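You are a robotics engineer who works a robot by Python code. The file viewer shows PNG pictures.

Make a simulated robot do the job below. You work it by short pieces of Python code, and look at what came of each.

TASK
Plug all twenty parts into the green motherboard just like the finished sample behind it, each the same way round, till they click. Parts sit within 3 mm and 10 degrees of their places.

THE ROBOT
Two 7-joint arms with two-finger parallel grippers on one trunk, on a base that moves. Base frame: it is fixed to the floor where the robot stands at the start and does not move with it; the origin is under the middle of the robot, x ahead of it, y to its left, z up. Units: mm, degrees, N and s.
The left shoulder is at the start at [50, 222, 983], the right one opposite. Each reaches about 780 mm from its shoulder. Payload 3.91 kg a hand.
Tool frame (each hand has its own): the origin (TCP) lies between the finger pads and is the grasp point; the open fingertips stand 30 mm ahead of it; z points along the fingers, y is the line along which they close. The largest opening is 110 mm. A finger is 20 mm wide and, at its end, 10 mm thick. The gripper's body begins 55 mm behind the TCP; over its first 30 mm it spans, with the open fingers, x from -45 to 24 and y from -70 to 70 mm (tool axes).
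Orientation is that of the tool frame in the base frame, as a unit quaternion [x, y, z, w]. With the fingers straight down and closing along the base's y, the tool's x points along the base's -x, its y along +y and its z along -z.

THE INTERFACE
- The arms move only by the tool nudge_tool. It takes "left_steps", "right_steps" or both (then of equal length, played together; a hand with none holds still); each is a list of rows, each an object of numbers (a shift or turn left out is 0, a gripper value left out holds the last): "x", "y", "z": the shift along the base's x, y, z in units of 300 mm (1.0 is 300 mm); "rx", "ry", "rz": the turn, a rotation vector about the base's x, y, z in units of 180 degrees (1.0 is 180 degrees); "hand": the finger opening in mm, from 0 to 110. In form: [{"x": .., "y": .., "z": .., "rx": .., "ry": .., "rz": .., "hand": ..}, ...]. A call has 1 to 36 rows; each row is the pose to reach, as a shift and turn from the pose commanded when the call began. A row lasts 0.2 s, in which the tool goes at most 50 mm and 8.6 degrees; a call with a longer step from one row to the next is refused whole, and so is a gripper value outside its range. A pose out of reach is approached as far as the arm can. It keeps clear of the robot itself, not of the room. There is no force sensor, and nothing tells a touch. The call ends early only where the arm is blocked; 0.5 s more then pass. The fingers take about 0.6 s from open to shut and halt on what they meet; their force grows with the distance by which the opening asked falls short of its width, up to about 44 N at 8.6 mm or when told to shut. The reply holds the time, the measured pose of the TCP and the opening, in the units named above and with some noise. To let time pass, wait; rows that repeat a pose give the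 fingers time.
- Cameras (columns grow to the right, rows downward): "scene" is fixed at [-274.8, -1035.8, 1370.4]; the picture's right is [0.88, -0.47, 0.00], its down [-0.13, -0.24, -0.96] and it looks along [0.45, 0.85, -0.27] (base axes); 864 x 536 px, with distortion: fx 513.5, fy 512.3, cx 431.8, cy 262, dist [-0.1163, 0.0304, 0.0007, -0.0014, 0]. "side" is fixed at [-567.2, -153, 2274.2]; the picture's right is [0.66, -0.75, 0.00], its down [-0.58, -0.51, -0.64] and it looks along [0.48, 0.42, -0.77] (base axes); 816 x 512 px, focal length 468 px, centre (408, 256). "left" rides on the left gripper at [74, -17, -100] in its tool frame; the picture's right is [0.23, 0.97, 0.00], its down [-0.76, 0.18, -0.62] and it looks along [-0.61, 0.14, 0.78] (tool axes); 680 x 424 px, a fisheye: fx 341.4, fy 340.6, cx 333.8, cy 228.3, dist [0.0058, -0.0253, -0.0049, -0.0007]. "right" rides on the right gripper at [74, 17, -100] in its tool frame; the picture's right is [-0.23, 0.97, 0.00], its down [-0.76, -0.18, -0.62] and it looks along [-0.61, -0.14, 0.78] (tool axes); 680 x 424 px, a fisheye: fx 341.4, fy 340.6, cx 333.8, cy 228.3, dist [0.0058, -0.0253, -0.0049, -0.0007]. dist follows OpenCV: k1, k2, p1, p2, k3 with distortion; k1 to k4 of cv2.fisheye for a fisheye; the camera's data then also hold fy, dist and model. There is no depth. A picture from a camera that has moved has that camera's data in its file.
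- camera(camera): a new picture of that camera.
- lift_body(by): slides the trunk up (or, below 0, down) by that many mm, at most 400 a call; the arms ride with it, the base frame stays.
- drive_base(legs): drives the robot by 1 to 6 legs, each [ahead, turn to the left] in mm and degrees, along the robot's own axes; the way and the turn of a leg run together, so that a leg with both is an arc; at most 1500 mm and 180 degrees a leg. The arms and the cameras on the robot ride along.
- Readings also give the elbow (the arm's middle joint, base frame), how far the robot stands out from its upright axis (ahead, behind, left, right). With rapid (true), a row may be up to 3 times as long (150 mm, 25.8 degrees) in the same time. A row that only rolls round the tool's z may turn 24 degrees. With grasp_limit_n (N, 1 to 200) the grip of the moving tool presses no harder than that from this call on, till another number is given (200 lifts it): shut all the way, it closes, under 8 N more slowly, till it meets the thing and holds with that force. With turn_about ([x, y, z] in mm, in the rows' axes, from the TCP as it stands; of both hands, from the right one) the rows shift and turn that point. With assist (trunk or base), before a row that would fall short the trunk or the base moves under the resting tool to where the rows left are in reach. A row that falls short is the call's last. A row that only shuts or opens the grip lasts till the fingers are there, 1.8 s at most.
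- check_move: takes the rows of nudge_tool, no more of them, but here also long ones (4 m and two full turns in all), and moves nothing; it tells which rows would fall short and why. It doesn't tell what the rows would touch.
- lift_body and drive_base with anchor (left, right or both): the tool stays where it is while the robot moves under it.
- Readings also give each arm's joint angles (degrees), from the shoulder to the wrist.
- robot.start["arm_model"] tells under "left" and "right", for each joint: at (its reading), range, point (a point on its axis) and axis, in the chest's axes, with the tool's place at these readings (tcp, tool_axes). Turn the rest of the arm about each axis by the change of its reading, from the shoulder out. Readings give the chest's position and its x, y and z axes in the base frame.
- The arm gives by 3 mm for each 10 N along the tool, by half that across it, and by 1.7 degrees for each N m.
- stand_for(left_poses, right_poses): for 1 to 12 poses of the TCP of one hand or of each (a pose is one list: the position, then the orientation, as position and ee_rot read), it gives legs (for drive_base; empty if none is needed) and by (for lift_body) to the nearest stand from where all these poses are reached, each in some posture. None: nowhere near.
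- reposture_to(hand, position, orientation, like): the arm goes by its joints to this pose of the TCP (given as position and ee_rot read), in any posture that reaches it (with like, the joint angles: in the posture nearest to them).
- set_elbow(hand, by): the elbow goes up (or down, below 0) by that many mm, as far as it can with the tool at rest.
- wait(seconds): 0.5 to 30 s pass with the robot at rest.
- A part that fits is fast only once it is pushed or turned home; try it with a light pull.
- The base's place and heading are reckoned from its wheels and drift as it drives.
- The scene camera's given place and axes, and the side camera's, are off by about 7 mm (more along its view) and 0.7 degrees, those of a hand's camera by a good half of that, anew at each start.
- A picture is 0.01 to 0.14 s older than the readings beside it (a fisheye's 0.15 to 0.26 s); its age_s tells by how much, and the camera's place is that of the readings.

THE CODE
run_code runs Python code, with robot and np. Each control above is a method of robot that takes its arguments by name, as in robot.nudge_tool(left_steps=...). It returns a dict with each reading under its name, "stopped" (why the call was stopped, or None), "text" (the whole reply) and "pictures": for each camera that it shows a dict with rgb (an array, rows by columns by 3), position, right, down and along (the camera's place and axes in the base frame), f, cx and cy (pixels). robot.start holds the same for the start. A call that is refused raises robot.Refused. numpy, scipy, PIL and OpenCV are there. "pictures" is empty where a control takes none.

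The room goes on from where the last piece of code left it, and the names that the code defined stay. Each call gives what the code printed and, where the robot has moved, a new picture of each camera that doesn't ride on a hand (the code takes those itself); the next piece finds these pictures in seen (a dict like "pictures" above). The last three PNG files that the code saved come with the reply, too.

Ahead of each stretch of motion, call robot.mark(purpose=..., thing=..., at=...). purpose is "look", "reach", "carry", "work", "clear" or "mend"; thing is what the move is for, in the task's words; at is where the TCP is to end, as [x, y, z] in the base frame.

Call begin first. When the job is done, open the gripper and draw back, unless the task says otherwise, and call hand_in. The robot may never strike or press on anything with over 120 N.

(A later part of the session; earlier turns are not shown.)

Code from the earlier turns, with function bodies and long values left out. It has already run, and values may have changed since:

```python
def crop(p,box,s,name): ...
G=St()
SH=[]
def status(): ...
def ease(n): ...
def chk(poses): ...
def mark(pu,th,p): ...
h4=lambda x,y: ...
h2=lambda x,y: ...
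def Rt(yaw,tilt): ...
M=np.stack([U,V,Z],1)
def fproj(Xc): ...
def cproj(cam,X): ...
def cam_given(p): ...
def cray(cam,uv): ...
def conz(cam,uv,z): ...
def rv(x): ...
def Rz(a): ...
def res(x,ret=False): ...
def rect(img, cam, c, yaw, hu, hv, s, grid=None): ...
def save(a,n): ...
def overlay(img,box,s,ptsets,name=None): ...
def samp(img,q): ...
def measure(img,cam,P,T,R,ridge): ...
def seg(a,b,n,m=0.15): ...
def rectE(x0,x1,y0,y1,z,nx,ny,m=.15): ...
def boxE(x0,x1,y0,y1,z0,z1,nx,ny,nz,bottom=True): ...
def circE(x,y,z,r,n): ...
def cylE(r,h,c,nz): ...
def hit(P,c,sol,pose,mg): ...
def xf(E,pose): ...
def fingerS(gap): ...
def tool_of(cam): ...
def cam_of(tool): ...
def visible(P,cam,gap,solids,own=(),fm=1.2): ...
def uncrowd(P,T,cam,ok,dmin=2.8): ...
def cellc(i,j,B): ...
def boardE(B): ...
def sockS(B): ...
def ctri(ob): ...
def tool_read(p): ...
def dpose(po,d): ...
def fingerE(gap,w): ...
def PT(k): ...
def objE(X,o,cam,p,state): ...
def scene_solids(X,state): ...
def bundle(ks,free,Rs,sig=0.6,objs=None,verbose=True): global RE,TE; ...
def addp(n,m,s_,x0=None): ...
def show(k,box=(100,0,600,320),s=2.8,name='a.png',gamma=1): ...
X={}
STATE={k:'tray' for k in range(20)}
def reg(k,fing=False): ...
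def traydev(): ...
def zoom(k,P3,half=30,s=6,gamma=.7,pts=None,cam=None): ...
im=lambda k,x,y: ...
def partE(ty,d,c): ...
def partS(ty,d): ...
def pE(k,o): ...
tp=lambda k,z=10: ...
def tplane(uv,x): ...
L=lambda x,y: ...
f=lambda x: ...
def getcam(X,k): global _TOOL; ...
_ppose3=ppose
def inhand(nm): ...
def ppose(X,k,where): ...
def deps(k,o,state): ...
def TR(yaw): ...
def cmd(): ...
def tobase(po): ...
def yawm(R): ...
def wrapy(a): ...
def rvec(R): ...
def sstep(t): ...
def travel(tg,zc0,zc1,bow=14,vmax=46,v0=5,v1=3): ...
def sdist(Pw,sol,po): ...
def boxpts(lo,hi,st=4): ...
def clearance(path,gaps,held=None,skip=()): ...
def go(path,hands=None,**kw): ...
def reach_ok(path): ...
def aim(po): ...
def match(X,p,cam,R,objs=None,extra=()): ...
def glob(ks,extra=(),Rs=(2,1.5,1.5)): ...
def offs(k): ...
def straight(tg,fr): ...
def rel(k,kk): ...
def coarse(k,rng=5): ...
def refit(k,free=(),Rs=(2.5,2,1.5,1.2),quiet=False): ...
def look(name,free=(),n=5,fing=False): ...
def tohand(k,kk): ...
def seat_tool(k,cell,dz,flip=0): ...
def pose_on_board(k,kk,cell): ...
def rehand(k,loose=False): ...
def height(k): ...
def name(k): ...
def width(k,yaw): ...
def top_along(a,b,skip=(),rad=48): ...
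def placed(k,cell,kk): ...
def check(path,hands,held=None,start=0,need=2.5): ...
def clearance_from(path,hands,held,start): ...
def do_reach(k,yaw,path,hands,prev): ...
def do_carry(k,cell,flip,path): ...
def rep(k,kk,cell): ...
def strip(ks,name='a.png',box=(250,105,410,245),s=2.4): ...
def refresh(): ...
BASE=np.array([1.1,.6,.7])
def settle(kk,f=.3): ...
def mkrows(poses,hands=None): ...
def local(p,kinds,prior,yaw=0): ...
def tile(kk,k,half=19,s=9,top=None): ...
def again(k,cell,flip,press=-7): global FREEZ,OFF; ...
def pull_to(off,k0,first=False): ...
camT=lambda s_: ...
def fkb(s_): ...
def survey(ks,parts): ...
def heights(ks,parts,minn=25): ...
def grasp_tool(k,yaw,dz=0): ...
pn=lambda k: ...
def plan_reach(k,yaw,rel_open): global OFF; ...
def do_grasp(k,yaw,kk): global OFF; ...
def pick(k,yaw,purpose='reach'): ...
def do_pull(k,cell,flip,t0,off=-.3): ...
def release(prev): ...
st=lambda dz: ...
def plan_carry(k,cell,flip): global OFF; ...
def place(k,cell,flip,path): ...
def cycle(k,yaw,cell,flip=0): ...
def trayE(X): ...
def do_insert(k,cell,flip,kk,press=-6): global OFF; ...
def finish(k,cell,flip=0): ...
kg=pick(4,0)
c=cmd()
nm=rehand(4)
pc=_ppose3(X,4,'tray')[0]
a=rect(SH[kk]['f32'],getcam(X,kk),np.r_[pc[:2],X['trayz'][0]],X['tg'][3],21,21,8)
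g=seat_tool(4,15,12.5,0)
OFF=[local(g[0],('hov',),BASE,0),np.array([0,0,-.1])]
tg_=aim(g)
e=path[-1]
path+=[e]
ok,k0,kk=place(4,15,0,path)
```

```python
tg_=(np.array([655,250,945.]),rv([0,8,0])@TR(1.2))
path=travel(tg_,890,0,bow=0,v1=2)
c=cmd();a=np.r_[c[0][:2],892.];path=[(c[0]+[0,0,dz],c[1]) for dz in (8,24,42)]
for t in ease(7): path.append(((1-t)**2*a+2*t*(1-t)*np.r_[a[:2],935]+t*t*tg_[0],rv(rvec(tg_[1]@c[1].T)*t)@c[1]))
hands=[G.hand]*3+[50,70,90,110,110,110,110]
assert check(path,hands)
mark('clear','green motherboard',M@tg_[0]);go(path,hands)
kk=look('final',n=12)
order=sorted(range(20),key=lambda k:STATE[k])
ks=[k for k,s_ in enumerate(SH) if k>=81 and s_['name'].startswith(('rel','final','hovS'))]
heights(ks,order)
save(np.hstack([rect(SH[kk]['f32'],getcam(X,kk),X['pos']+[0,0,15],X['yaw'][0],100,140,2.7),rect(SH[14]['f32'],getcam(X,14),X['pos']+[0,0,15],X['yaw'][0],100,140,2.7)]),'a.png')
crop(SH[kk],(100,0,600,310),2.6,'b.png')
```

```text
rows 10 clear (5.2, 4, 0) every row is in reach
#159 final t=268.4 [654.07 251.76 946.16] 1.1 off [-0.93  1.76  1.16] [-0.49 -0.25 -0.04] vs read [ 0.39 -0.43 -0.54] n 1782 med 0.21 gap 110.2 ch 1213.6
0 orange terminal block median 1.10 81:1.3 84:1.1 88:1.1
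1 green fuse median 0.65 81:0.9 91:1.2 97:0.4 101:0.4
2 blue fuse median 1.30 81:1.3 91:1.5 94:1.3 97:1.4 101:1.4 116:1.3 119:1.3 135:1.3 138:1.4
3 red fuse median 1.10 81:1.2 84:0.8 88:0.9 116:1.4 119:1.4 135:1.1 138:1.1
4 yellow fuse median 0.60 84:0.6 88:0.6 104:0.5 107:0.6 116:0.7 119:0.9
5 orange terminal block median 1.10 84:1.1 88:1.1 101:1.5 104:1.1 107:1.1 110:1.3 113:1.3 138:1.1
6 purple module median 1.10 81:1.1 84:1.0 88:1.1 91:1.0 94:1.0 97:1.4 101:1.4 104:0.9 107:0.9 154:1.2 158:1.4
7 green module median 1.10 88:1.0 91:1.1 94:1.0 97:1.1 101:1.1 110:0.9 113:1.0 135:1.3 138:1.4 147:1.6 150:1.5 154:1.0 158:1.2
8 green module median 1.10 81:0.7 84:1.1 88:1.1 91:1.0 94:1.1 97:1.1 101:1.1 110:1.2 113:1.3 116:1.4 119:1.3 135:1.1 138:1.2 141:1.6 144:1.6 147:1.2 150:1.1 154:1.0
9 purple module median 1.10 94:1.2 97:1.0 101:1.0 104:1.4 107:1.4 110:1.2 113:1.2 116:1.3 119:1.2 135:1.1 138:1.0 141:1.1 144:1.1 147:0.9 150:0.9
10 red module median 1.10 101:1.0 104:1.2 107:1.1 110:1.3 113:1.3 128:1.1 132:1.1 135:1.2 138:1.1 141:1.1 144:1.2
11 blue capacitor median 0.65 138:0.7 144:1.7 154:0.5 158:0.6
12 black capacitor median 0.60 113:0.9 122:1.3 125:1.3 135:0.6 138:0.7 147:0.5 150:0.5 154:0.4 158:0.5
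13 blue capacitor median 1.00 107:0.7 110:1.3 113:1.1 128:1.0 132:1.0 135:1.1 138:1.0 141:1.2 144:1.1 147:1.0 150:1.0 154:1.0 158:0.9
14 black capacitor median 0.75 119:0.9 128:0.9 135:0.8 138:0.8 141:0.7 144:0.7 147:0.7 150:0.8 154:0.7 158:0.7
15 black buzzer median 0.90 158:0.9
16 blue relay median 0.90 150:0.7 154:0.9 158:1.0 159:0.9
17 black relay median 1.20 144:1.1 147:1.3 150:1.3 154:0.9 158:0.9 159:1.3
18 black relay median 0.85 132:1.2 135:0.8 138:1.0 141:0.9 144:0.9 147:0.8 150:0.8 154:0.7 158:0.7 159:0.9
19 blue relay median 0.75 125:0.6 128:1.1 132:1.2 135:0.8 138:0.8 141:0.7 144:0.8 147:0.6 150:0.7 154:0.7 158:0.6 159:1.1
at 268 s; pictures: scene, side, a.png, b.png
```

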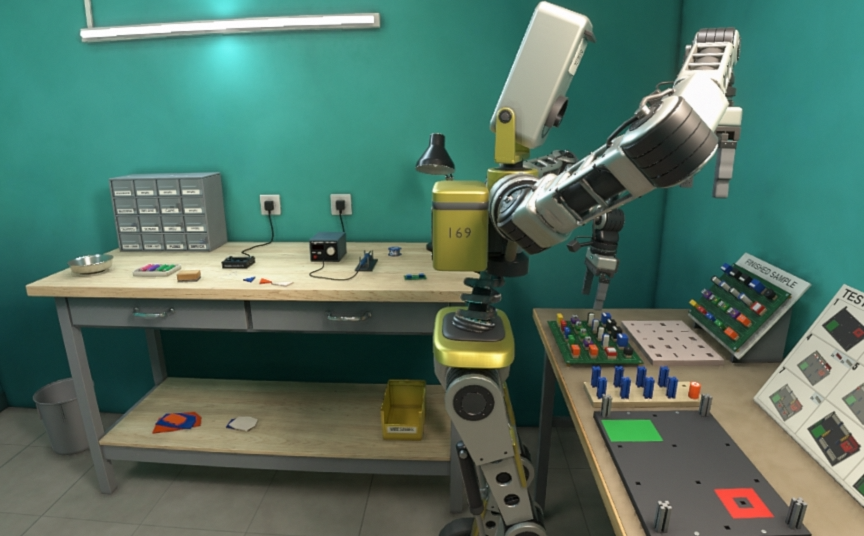

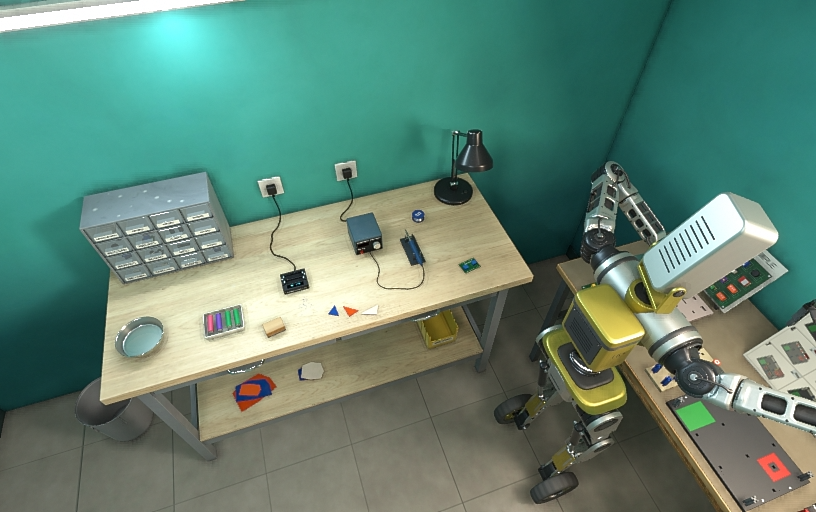

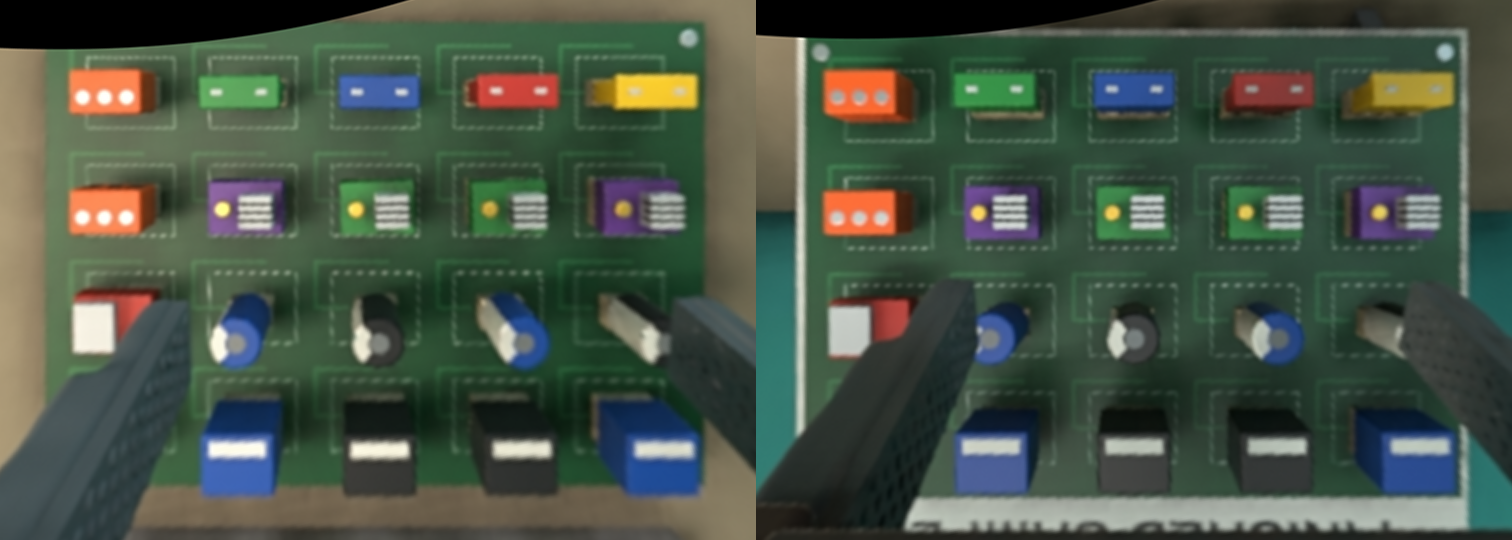

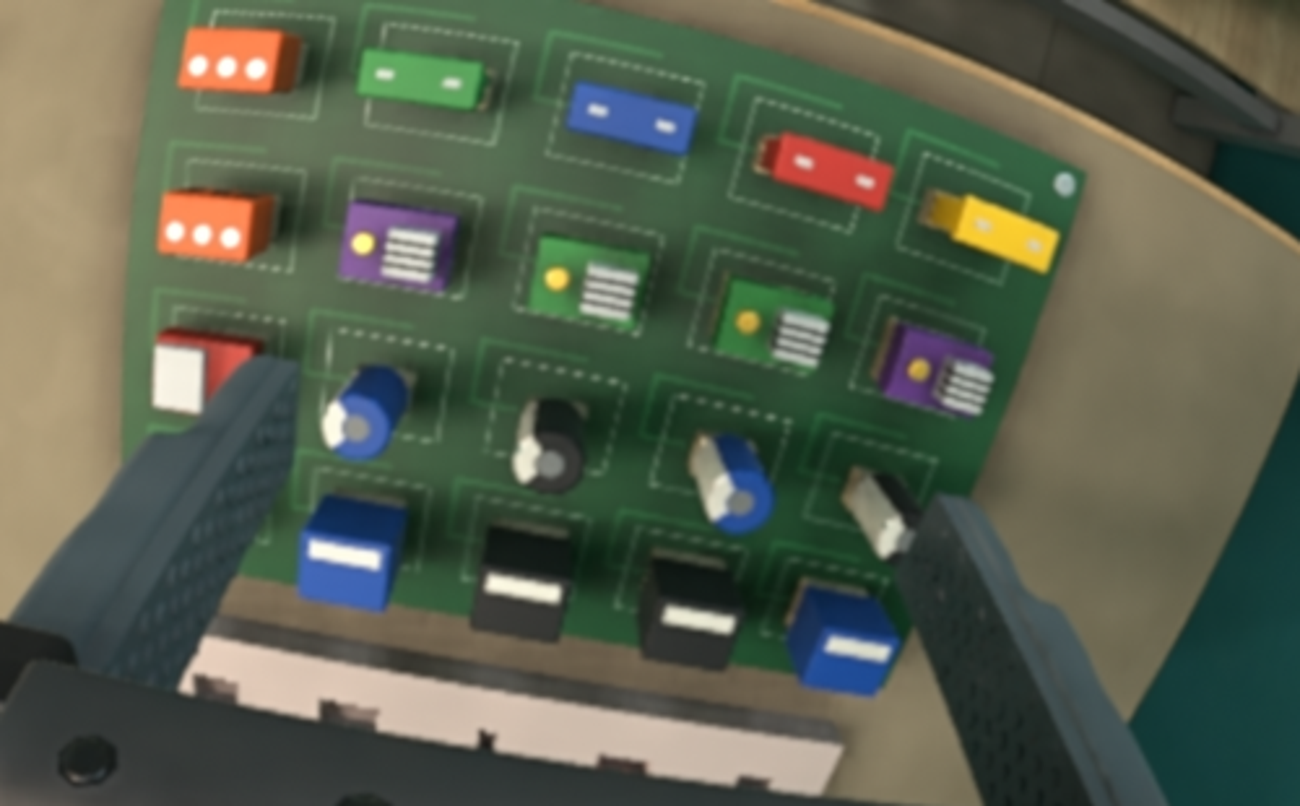

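```python
Rb=Rz(X['yaw'][0])
for k in (9,11,5,18):
    i,j=divmod(STATE[k],5);c=X['pos']+Rb@cellc(i,j,X);pts3=[]
    for sg in(-1,1):
        P0=c+Rb@[0,sg*8,22.];ob=[]
        for kk in range(17,len(SH)):
            s_=SH[kk]
            if 'off' not in s_ or not isinstance(s_['state'].get(k),int) or not s_['name'].startswith(('rel','final','hovS')): continue
            cam=getcam(X,kk);sol=[q for o,v in scene_solids(X,s_['state']).items() if o!=k for q in v]
            if not visible(P0[None]+[[0,0,0],[3,0,0],[-3,0,0],[0,3,0],[0,-3,0]],cam,s_['gap'],sol).all(): continue
            if (cam[0]-P0)[2]/np.linalg.norm(cam[0]-P0)<.55: continue
            a=np.arange(-3.5,3.51,.2);A,B=np.meshgrid(a,a,indexing='ij');G3=P0+np.stack([A,B,0*A],-1)@Rb.T
            im=samp(s_['f32'],cproj(cam,G3));bg=np.median(im.reshape(-1,3),0);ch=0 if k in(9,11) else 2
            w=im[...,ch]-bg[ch];w=np.clip(w-.35*w.max(),0,None)
            if w.max()<8: continue
            ob.append((cam,cproj(cam,(G3*w[...,None]).sum((0,1))/w.sum())))
        pts3.append((Rb.T@(ctri(ob)-c),len(ob)))
    print(name(k),*pts3)
print('board',X['pos'],'hand',G.r['left_position'],G.r['left_finger_gap'])
```

```text
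green fuse (array([ 0.29, -8.36, 22.41]), 10) (array([ 0.18,  7.64, 22.43]), 9)
blue fuse (array([ 0.23, -7.96, 22.8 ]), 14) (array([ 0.29,  8.05, 22.72]), 15)
red fuse (array([-0.21, -8.06, 22.41]), 16) (array([-0.18,  7.95, 22.37]), 15)
yellow fuse (array([ 0.03, -8.36, 22.32]), 11) (array([ 0.03,  7.67, 22.32]), 12)
board [658.17 243.8  817.18] hand [690.2, -120.5, 946.7] 110.2
at 268 s; pictures: none, as the robot has not moved
```

```python
def mark_h(k,loc,rx,ry,ch,kmin=17,kmax=999):
    i,j=divmod(STATE[k],5);c=X['pos']+Rb@cellc(i,j,X);P0=c+Rb@np.array(loc,float);ob=[]
    for kk in range(kmin,min(kmax,len(SH))):
        s_=SH[kk]
        if 'off' not in s_ or s_['state'].get(k)!=STATE[k] or not s_['name'].startswith(('rel','final','hovS')): continue
        cam=getcam(X,kk);sol=[q for o,v in scene_solids(X,s_['state']).items() if o!=k for q in v]
        if not visible(P0[None]+[[0,0,0],[rx,0,0],[-rx,0,0],[0,ry,0],[0,-ry,0]],cam,s_['gap'],sol).all(): continue
        if (cam[0]-P0)[2]/np.linalg.norm(cam[0]-P0)<.6: continue
        A,B=np.meshgrid(np.arange(-rx,rx+.01,.2),np.arange(-ry,ry+.01,.2),indexing='ij');G3=P0+np.stack([A,B,0*A],-1)@Rb.T
        im=samp(s_['f32'],cproj(cam,G3))[...,ch];lo=np.percentile(im,15);hi=np.percentile(im,90)
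        if hi-lo<25: continue
        w=np.clip((im-lo)/(hi-lo),.3,.7)-.3;ob.append((cam,cproj(cam,(G3*w[...,None]).sum((0,1))/w.sum())))
    return (Rb.T@(ctri(ob)-c),len(ob)) if len(ob)>2 else None
for k in (7,0,16,13): print(name(k),mark_h(k,[-5.9,0,26],4.3,12,0))
for k in (12,3): print(name(k),[mark_h(k,[2,y,18.4],3.9,3.9,2,81) for y in(-8,0,8)])
print('first block while free',[mark_h(12,[2,y,19.6],3.9,3.9,2,17,77) for y in(-8,0,8)])
for k in (15,14,1,6): print(name(k),mark_h(k,[0,-8.2,12.7],4.5,4.2,0))
```

```text
blue relay (array([-6.21, -0.04, 26.43]), 4)
black relay (array([-5.93,  0.03, 26.5 ]), 5)
black relay (array([-6.08,  0.22, 26.21]), 6)
blue relay (array([-5.99,  0.09, 26.11]), 5)
orange terminal block [(array([ 2.09, -7.86, 18.43]), 4), (array([ 2.05,  0.14, 18.48]), 4), (array([ 2.04,  8.  , 18.29]), 4)]
orange terminal block [(array([ 1.95, -8.06, 18.27]), 8), (array([ 1.97, -0.07, 18.33]), 10), (array([ 2.01,  7.92, 18.32]), 10)]
first block while free [None, (array([ 1.91, -0.09, 19.48]), 3), (array([ 1.8 ,  7.91, 19.51]), 3)]
purple module (array([-0.03, -7.96, 12.6 ]), 17)
green module (array([ 0.03, -7.9 , 12.59]), 15)
green module (array([-0.12, -8.04, 12.77]), 16)
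purple module (array([-0.2 , -7.97, 12.63]), 12)
at 268 s; pictures: none, as the robot has not moved
```

```python
k,cell,flip=11,2,0
addp('p11',[.2,0,0,1.3],[.2,.2,.5,.3])
g=grasp_tool(k,0,7);OFF=[local(g[0],('hov',),BASE,0),np.array([0,0,-.1])];tg_=aim(g)
c=cmd();a=np.r_[tg_[0][:2],878.];m_=np.r_[.6*c[0][:2]+.4*a[:2],885.];d=rvec(tg_[1]@c[1].T)
path=[((1-t)**2*c[0]+2*t*(1-t)*m_+t*t*a,rv(d*t)@c[1]) for t in ease(6)]+[(tg_[0]+[0,0,dz],tg_[1]) for dz in (12,4,.8,0)]
hands=[90,70,50,38,38,38,38,38,38,38]
print(np.array([p[0] for p in path]).round(0).tolist());assert check(path,hands)
mark('mend',name(k),M@grasp_tool(k,0)[0]);go(path,hands);kk=look('hov11',['p11']);print(rel(k,kk)[0],X['p11'])
kg=do_grasp(k,0,kk);rep(k,kg,cell)
mark('work',name(k),M@seat_tool(k,cell,1,flip)[0])
c=cmd();go([(c[0]-[0,0,dz],c[1]) for dz in (3,6.5,7,7)]);nm=rehand(k);k0=look('press2',[nm]);t,r,a=rep(k,k0,cell)
print('went down by',SH[kg]['_tool'][0][2]-SH[k0]['_tool'][0][2])
kk,ok=do_pull(k,cell,flip,t,-.2)
if ok: placed(k,cell,kk);kk=release(k)
strip([kg,k0,kk])
```

```text
[[649.0, 249.0, 931.0], [639.0, 248.0, 914.0], [627.0, 247.0, 898.0], [613.0, 245.0, 887.0], [601.0, 244.0, 880.0], [592.0, 243.0, 878.0], [592.0, 243.0, 869.0], [592.0, 243.0, 861.0], [592.0, 243.0, 858.0], [592.0, 243.0, 857.0]]
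rows 10 clear (4.6, 11, 7) every row is in reach
#160 hov11 t=270.5 [591.68 242.95 857.92] 1.1 off [0.01 0.33 0.95] [ 0.03 -0.12 -0.16] vs read [-0.73 -1.13 -0.98] n 751 med 0.25 gap 38.1 ch 1215.6
[-0.57 -0.59 39.37] [ 0.16 -0.06 -0.05  1.37]
#161 grip11 t=271.7 [592.55 241.94 853.64] 1.1 off [ 0.41 -0.26  2.37] [ 0.01 -0.23 -0.12] vs read [ 1.21 -0.8  -0.46] n 756 med 0.25 gap 27.8 ch 1215.6
  rel [ 0.24  0.53 35.1 ] in hand [ 0.29  0.   35.07  0.    0.15 -0.  ] w 28.7
  on board [ 0.17 -0.53  1.39] [-0.01 -0.01 -0.02] hand [ 0.29  0.   35.07  0.    0.15 -0.  ] n 39
#162 press2 t=272.6 [592.51 241.68 853.37] 1.2 off [ 0.36 -0.51  9.1 ] [ 0.18 -0.34 -0.11] vs read [ 1.23 -0.78 -0.33] n 752 med 0.25 gap 27.8 ch 1216.2
  on board [ 0.25 -0.68  1.13] [ 0.16 -0.06 -0.04] hand [ 0.23 -0.   35.05 -0.01  0.22  0.02] n 34
went down by 0.2710851069871296
#163 pull2 t=273.3 [592.55 241.66 853.48] 1.2 off [ 0.41 -0.54 -0.09] [ 0.15 -0.24 -0.05] vs read [ 1.14 -0.77 -0.42] n 756 med 0.24 gap 27.8 ch 1215.4
  rose by 0.11 readings 0.20 HOLDS
#164 rel11 t=273.9 [592.83 240.12 855.93] 1.1 off [ 0.69 -2.08  2.36] [ 0.1  -0.24 -0.13] vs read [-0.4  -1.42  0.33] n 764 med 0.25 gap 39.9 ch 1215.8
  sprang [ 0.28 -1.54  2.45] part [-0.01 -0.11 -0.22  1.52]
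at 274 s; pictures: scene, side, a.png
```

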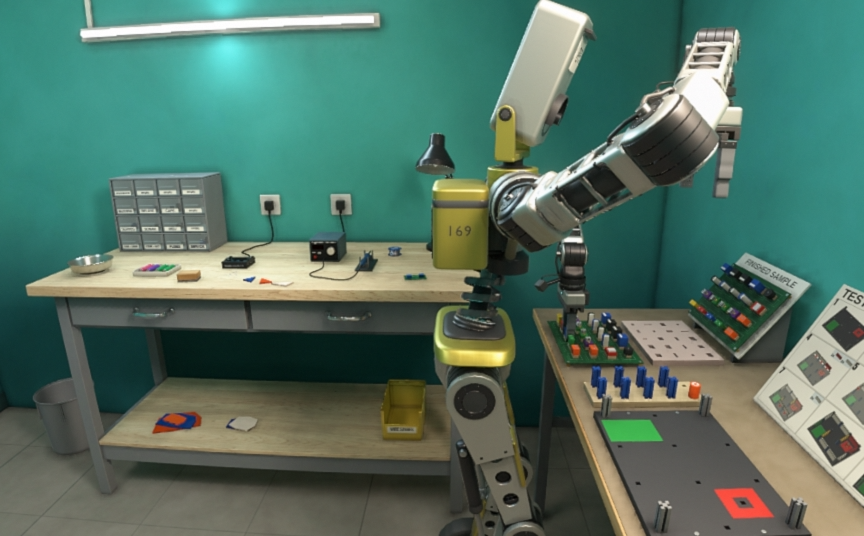

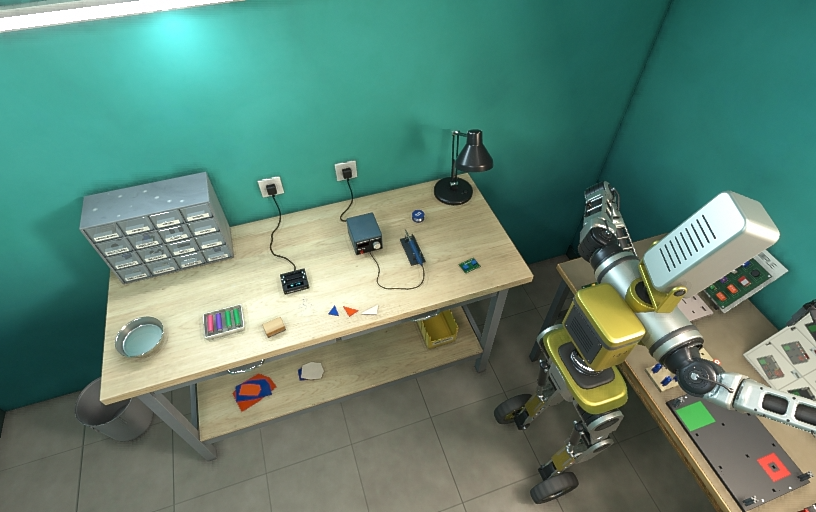

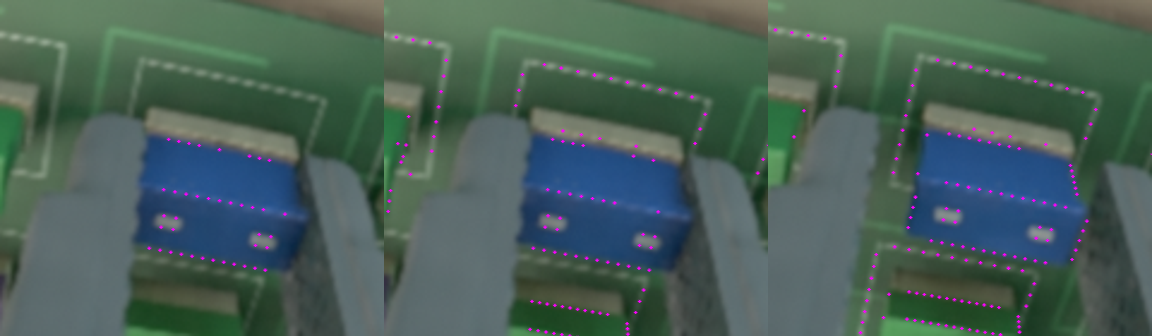

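```python
tg_=(np.array([665,250,950.]),rv([0,8,0])@TR(1.2));c=cmd();a=np.r_[c[0][:2],878.]
path=[(c[0]+[0,0,8],c[1]),(a,c[1])];m_=np.r_[.6*tg_[0][:2]+.4*a[:2],890.]
for t in ease(7): path.append(((1-t)**2*a+2*t*(1-t)*m_+t*t*tg_[0],rv(rvec(tg_[1]@c[1].T)*t)@c[1]))
hands=[G.hand]*3+[55,75,95,110,110,110]
assert check(path,hands)
mark('clear','green motherboard',M@tg_[0]);go(path,hands);kk=look('final',n=12)
def mark_z(k,kk,x0):
    i,j=divmod(STATE[k],5);c=X['pos']+Rb@cellc(i,j,X);cam=getcam(X,kk);o=[]
    for sg in(-1,1):
        P0=c+Rb@[x0,sg*8,22.7];a=np.arange(-3.5,3.51,.2);A,B=np.meshgrid(a,a,indexing='ij');G3=P0+np.stack([A,B,0*A],-1)@Rb.T
        im=samp(SH[kk]['f32'],cproj(cam,G3))[...,0];w=im-np.median(im);w=np.clip(w-.35*w.max(),0,None);Q=(G3*w[...,None]).sum((0,1))/w.sum()
        o_=Rb.T@(cam[0]-c);d=Rb.T@(Q-cam[0]);o.append((o_+d*(x0-o_[0])/d[0])[2])
    return np.array(o)
print('blue fuse marks before, after',mark_z(11,160,.26),mark_z(11,164,.26))
order=sorted(range(20),key=lambda k:STATE[k]);survey([158,159,164,kk],order)
crop(SH[kk],(100,0,600,310),2.4,'b.png')
```

```text
rows 9 clear (5.2, 11, 0) every row is in reach
#165 final t=276.1 [665.75 250.89 949.98] 1.0 off [ 0.75  0.89 -0.02] [-0.23 -0.26 -0.18] vs read [ 0.29 -0.33 -0.72] n 1851 med 0.20 gap 110.2 ch 1215.8
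blue fuse marks before, after [22.57 22.75] [22.41 22.49]
0 orange terminal block [ 0.01 -0.08  0.1   1.07] sd [0.07 0.1  0.31 0.18]
1 green fuse [ 0.06 -0.18  0.42  1.07] sd [0.08 0.1  0.39 0.19]
2 blue fuse [ 0.11 -0.14  0.01  1.06] sd [0.07 0.09 0.44 0.21]
3 red fuse [-0.23 -0.21  0.66  1.56] sd [0.06 0.1  0.3  0.19]
4 yellow fuse [-0.07 -0.48  0.69  1.16] sd [0.08 0.15 0.34 0.2 ]
5 orange terminal block [-0.03 -0.18  0.09  0.99] sd [0.08 0.09 0.37 0.16]
6 purple module [-0.03 -0.03 -0.41  1.35] sd [0.06 0.06 0.34 0.14]
7 green module [-0.09 -0.09  1.01  1.17] sd [0.06 0.06 0.32 0.1 ]
8 green module [0.08 0.25 0.47 0.86] sd [0.1  0.12 0.54 0.21]
9 purple module [-0.19 -0.02  0.37  1.15] sd [0.13 0.14 0.5  0.23]
10 red module [ 0.03 -0.12  0.02  1.13] sd [0.07 0.07 0.29 0.15]
11 blue capacitor [ 0.01 -0.39 -0.45  1.02] sd [0.07 0.07 0.53 0.14]
12 black capacitor [ 0.09 -0.46 -0.63  1.02] sd [0.07 0.08 0.58 0.13]
13 blue capacitor [-0.21 -0.05 -0.9   1.09] sd [0.08 0.11 0.64 0.15]
14 black capacitor [ 0.09 -0.2  -2.22  1.19] sd [0.12 0.18 0.75 0.29]
15 black buzzer [-0.39 -0.14  0.    1.46] sd [0.4  0.14 2.   0.65]
16 blue relay [-0.2  -0.12  0.21  1.19] sd [0.08 0.07 0.31 0.15]
17 black relay [ 0.04 -0.14 -0.76  1.08] sd [0.1  0.08 0.36 0.17]
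18 black relay [ 0.04  0.13 -0.26  0.74] sd [0.12 0.14 0.45 0.21]
19 blue relay [ 0.13  0.09 -0.14  0.68] sd [0.12 0.17 0.38 0.22]
at 276 s; pictures: scene, side, b.png
```

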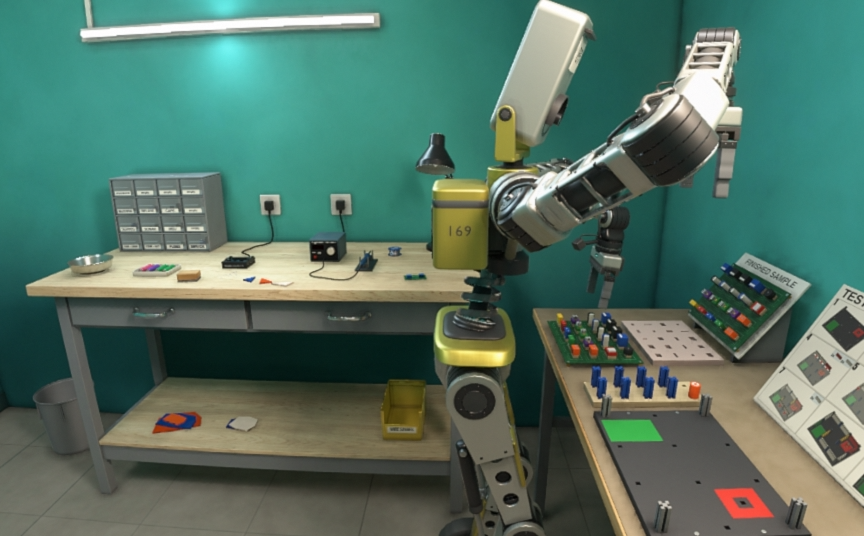

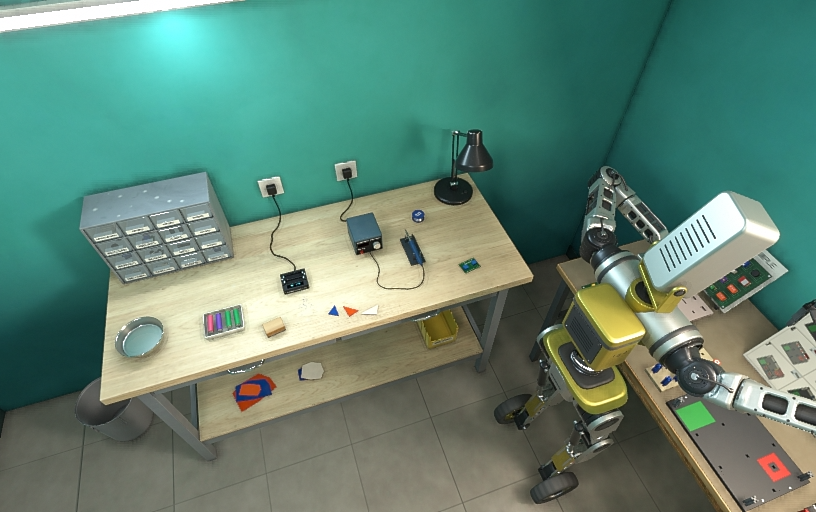

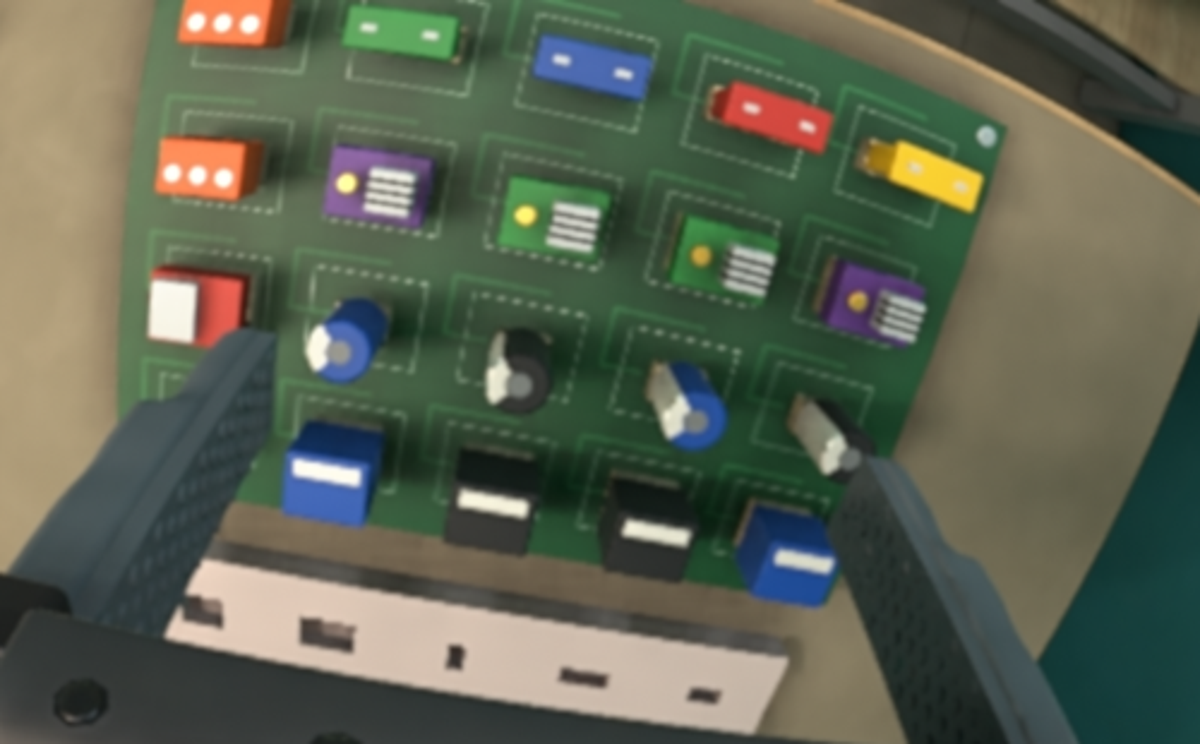

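```python
for k,ch in((9,0),(11,0),(5,2),(18,2)):
    i,j=divmod(STATE[k],5);c=X['pos']+Rb@cellc(i,j,X);o=[]
    for sg in(-1,1):
        P0=c+Rb@[0,sg*8,22.4];ob=[]
        for kk in (159,164,165):
            cam=getcam(X,kk)
            if not visible(P0[None]+[[0,0,0],[3,0,0],[-3,0,0],[0,3,0],[0,-3,0]],cam,SH[kk]['gap'],[]).all(): continue
            a=np.arange(-3.5,3.51,.2);A,B=np.meshgrid(a,a,indexing='ij');G3=P0+np.stack([A,B,0*A],-1)@Rb.T
            im=samp(SH[kk]['f32'],cproj(cam,G3))[...,ch];w=im-np.median(im);w=np.clip(w-.35*w.max(),0,None);ob.append((cam,cproj(cam,(G3*w[...,None]).sum((0,1))/w.sum())))
        o.append((Rb.T@(ctri(ob)-c),len(ob)) if len(ob)>1 else None)
    print(name(k),o)
```

```text
green fuse [(array([ 0.32, -8.46, 22.32]), 3), (array([ 0.24,  7.79, 23.34]), 2)]
blue fuse [(array([ 0.24, -8.43, 22.42]), 3), (array([ 0.23,  7.58, 22.52]), 3)]
red fuse [(array([-0.25, -8.2 , 22.66]), 2), (array([-0.25,  7.84, 22.54]), 3)]
yellow fuse [(array([-0.03, -8.32, 22.33]), 3), (array([-0.05,  7.57, 22.42]), 3)]
at 276 s; pictures: none, as the robot has not moved
```

Request:
hand_in()

```text
Handed in.
```

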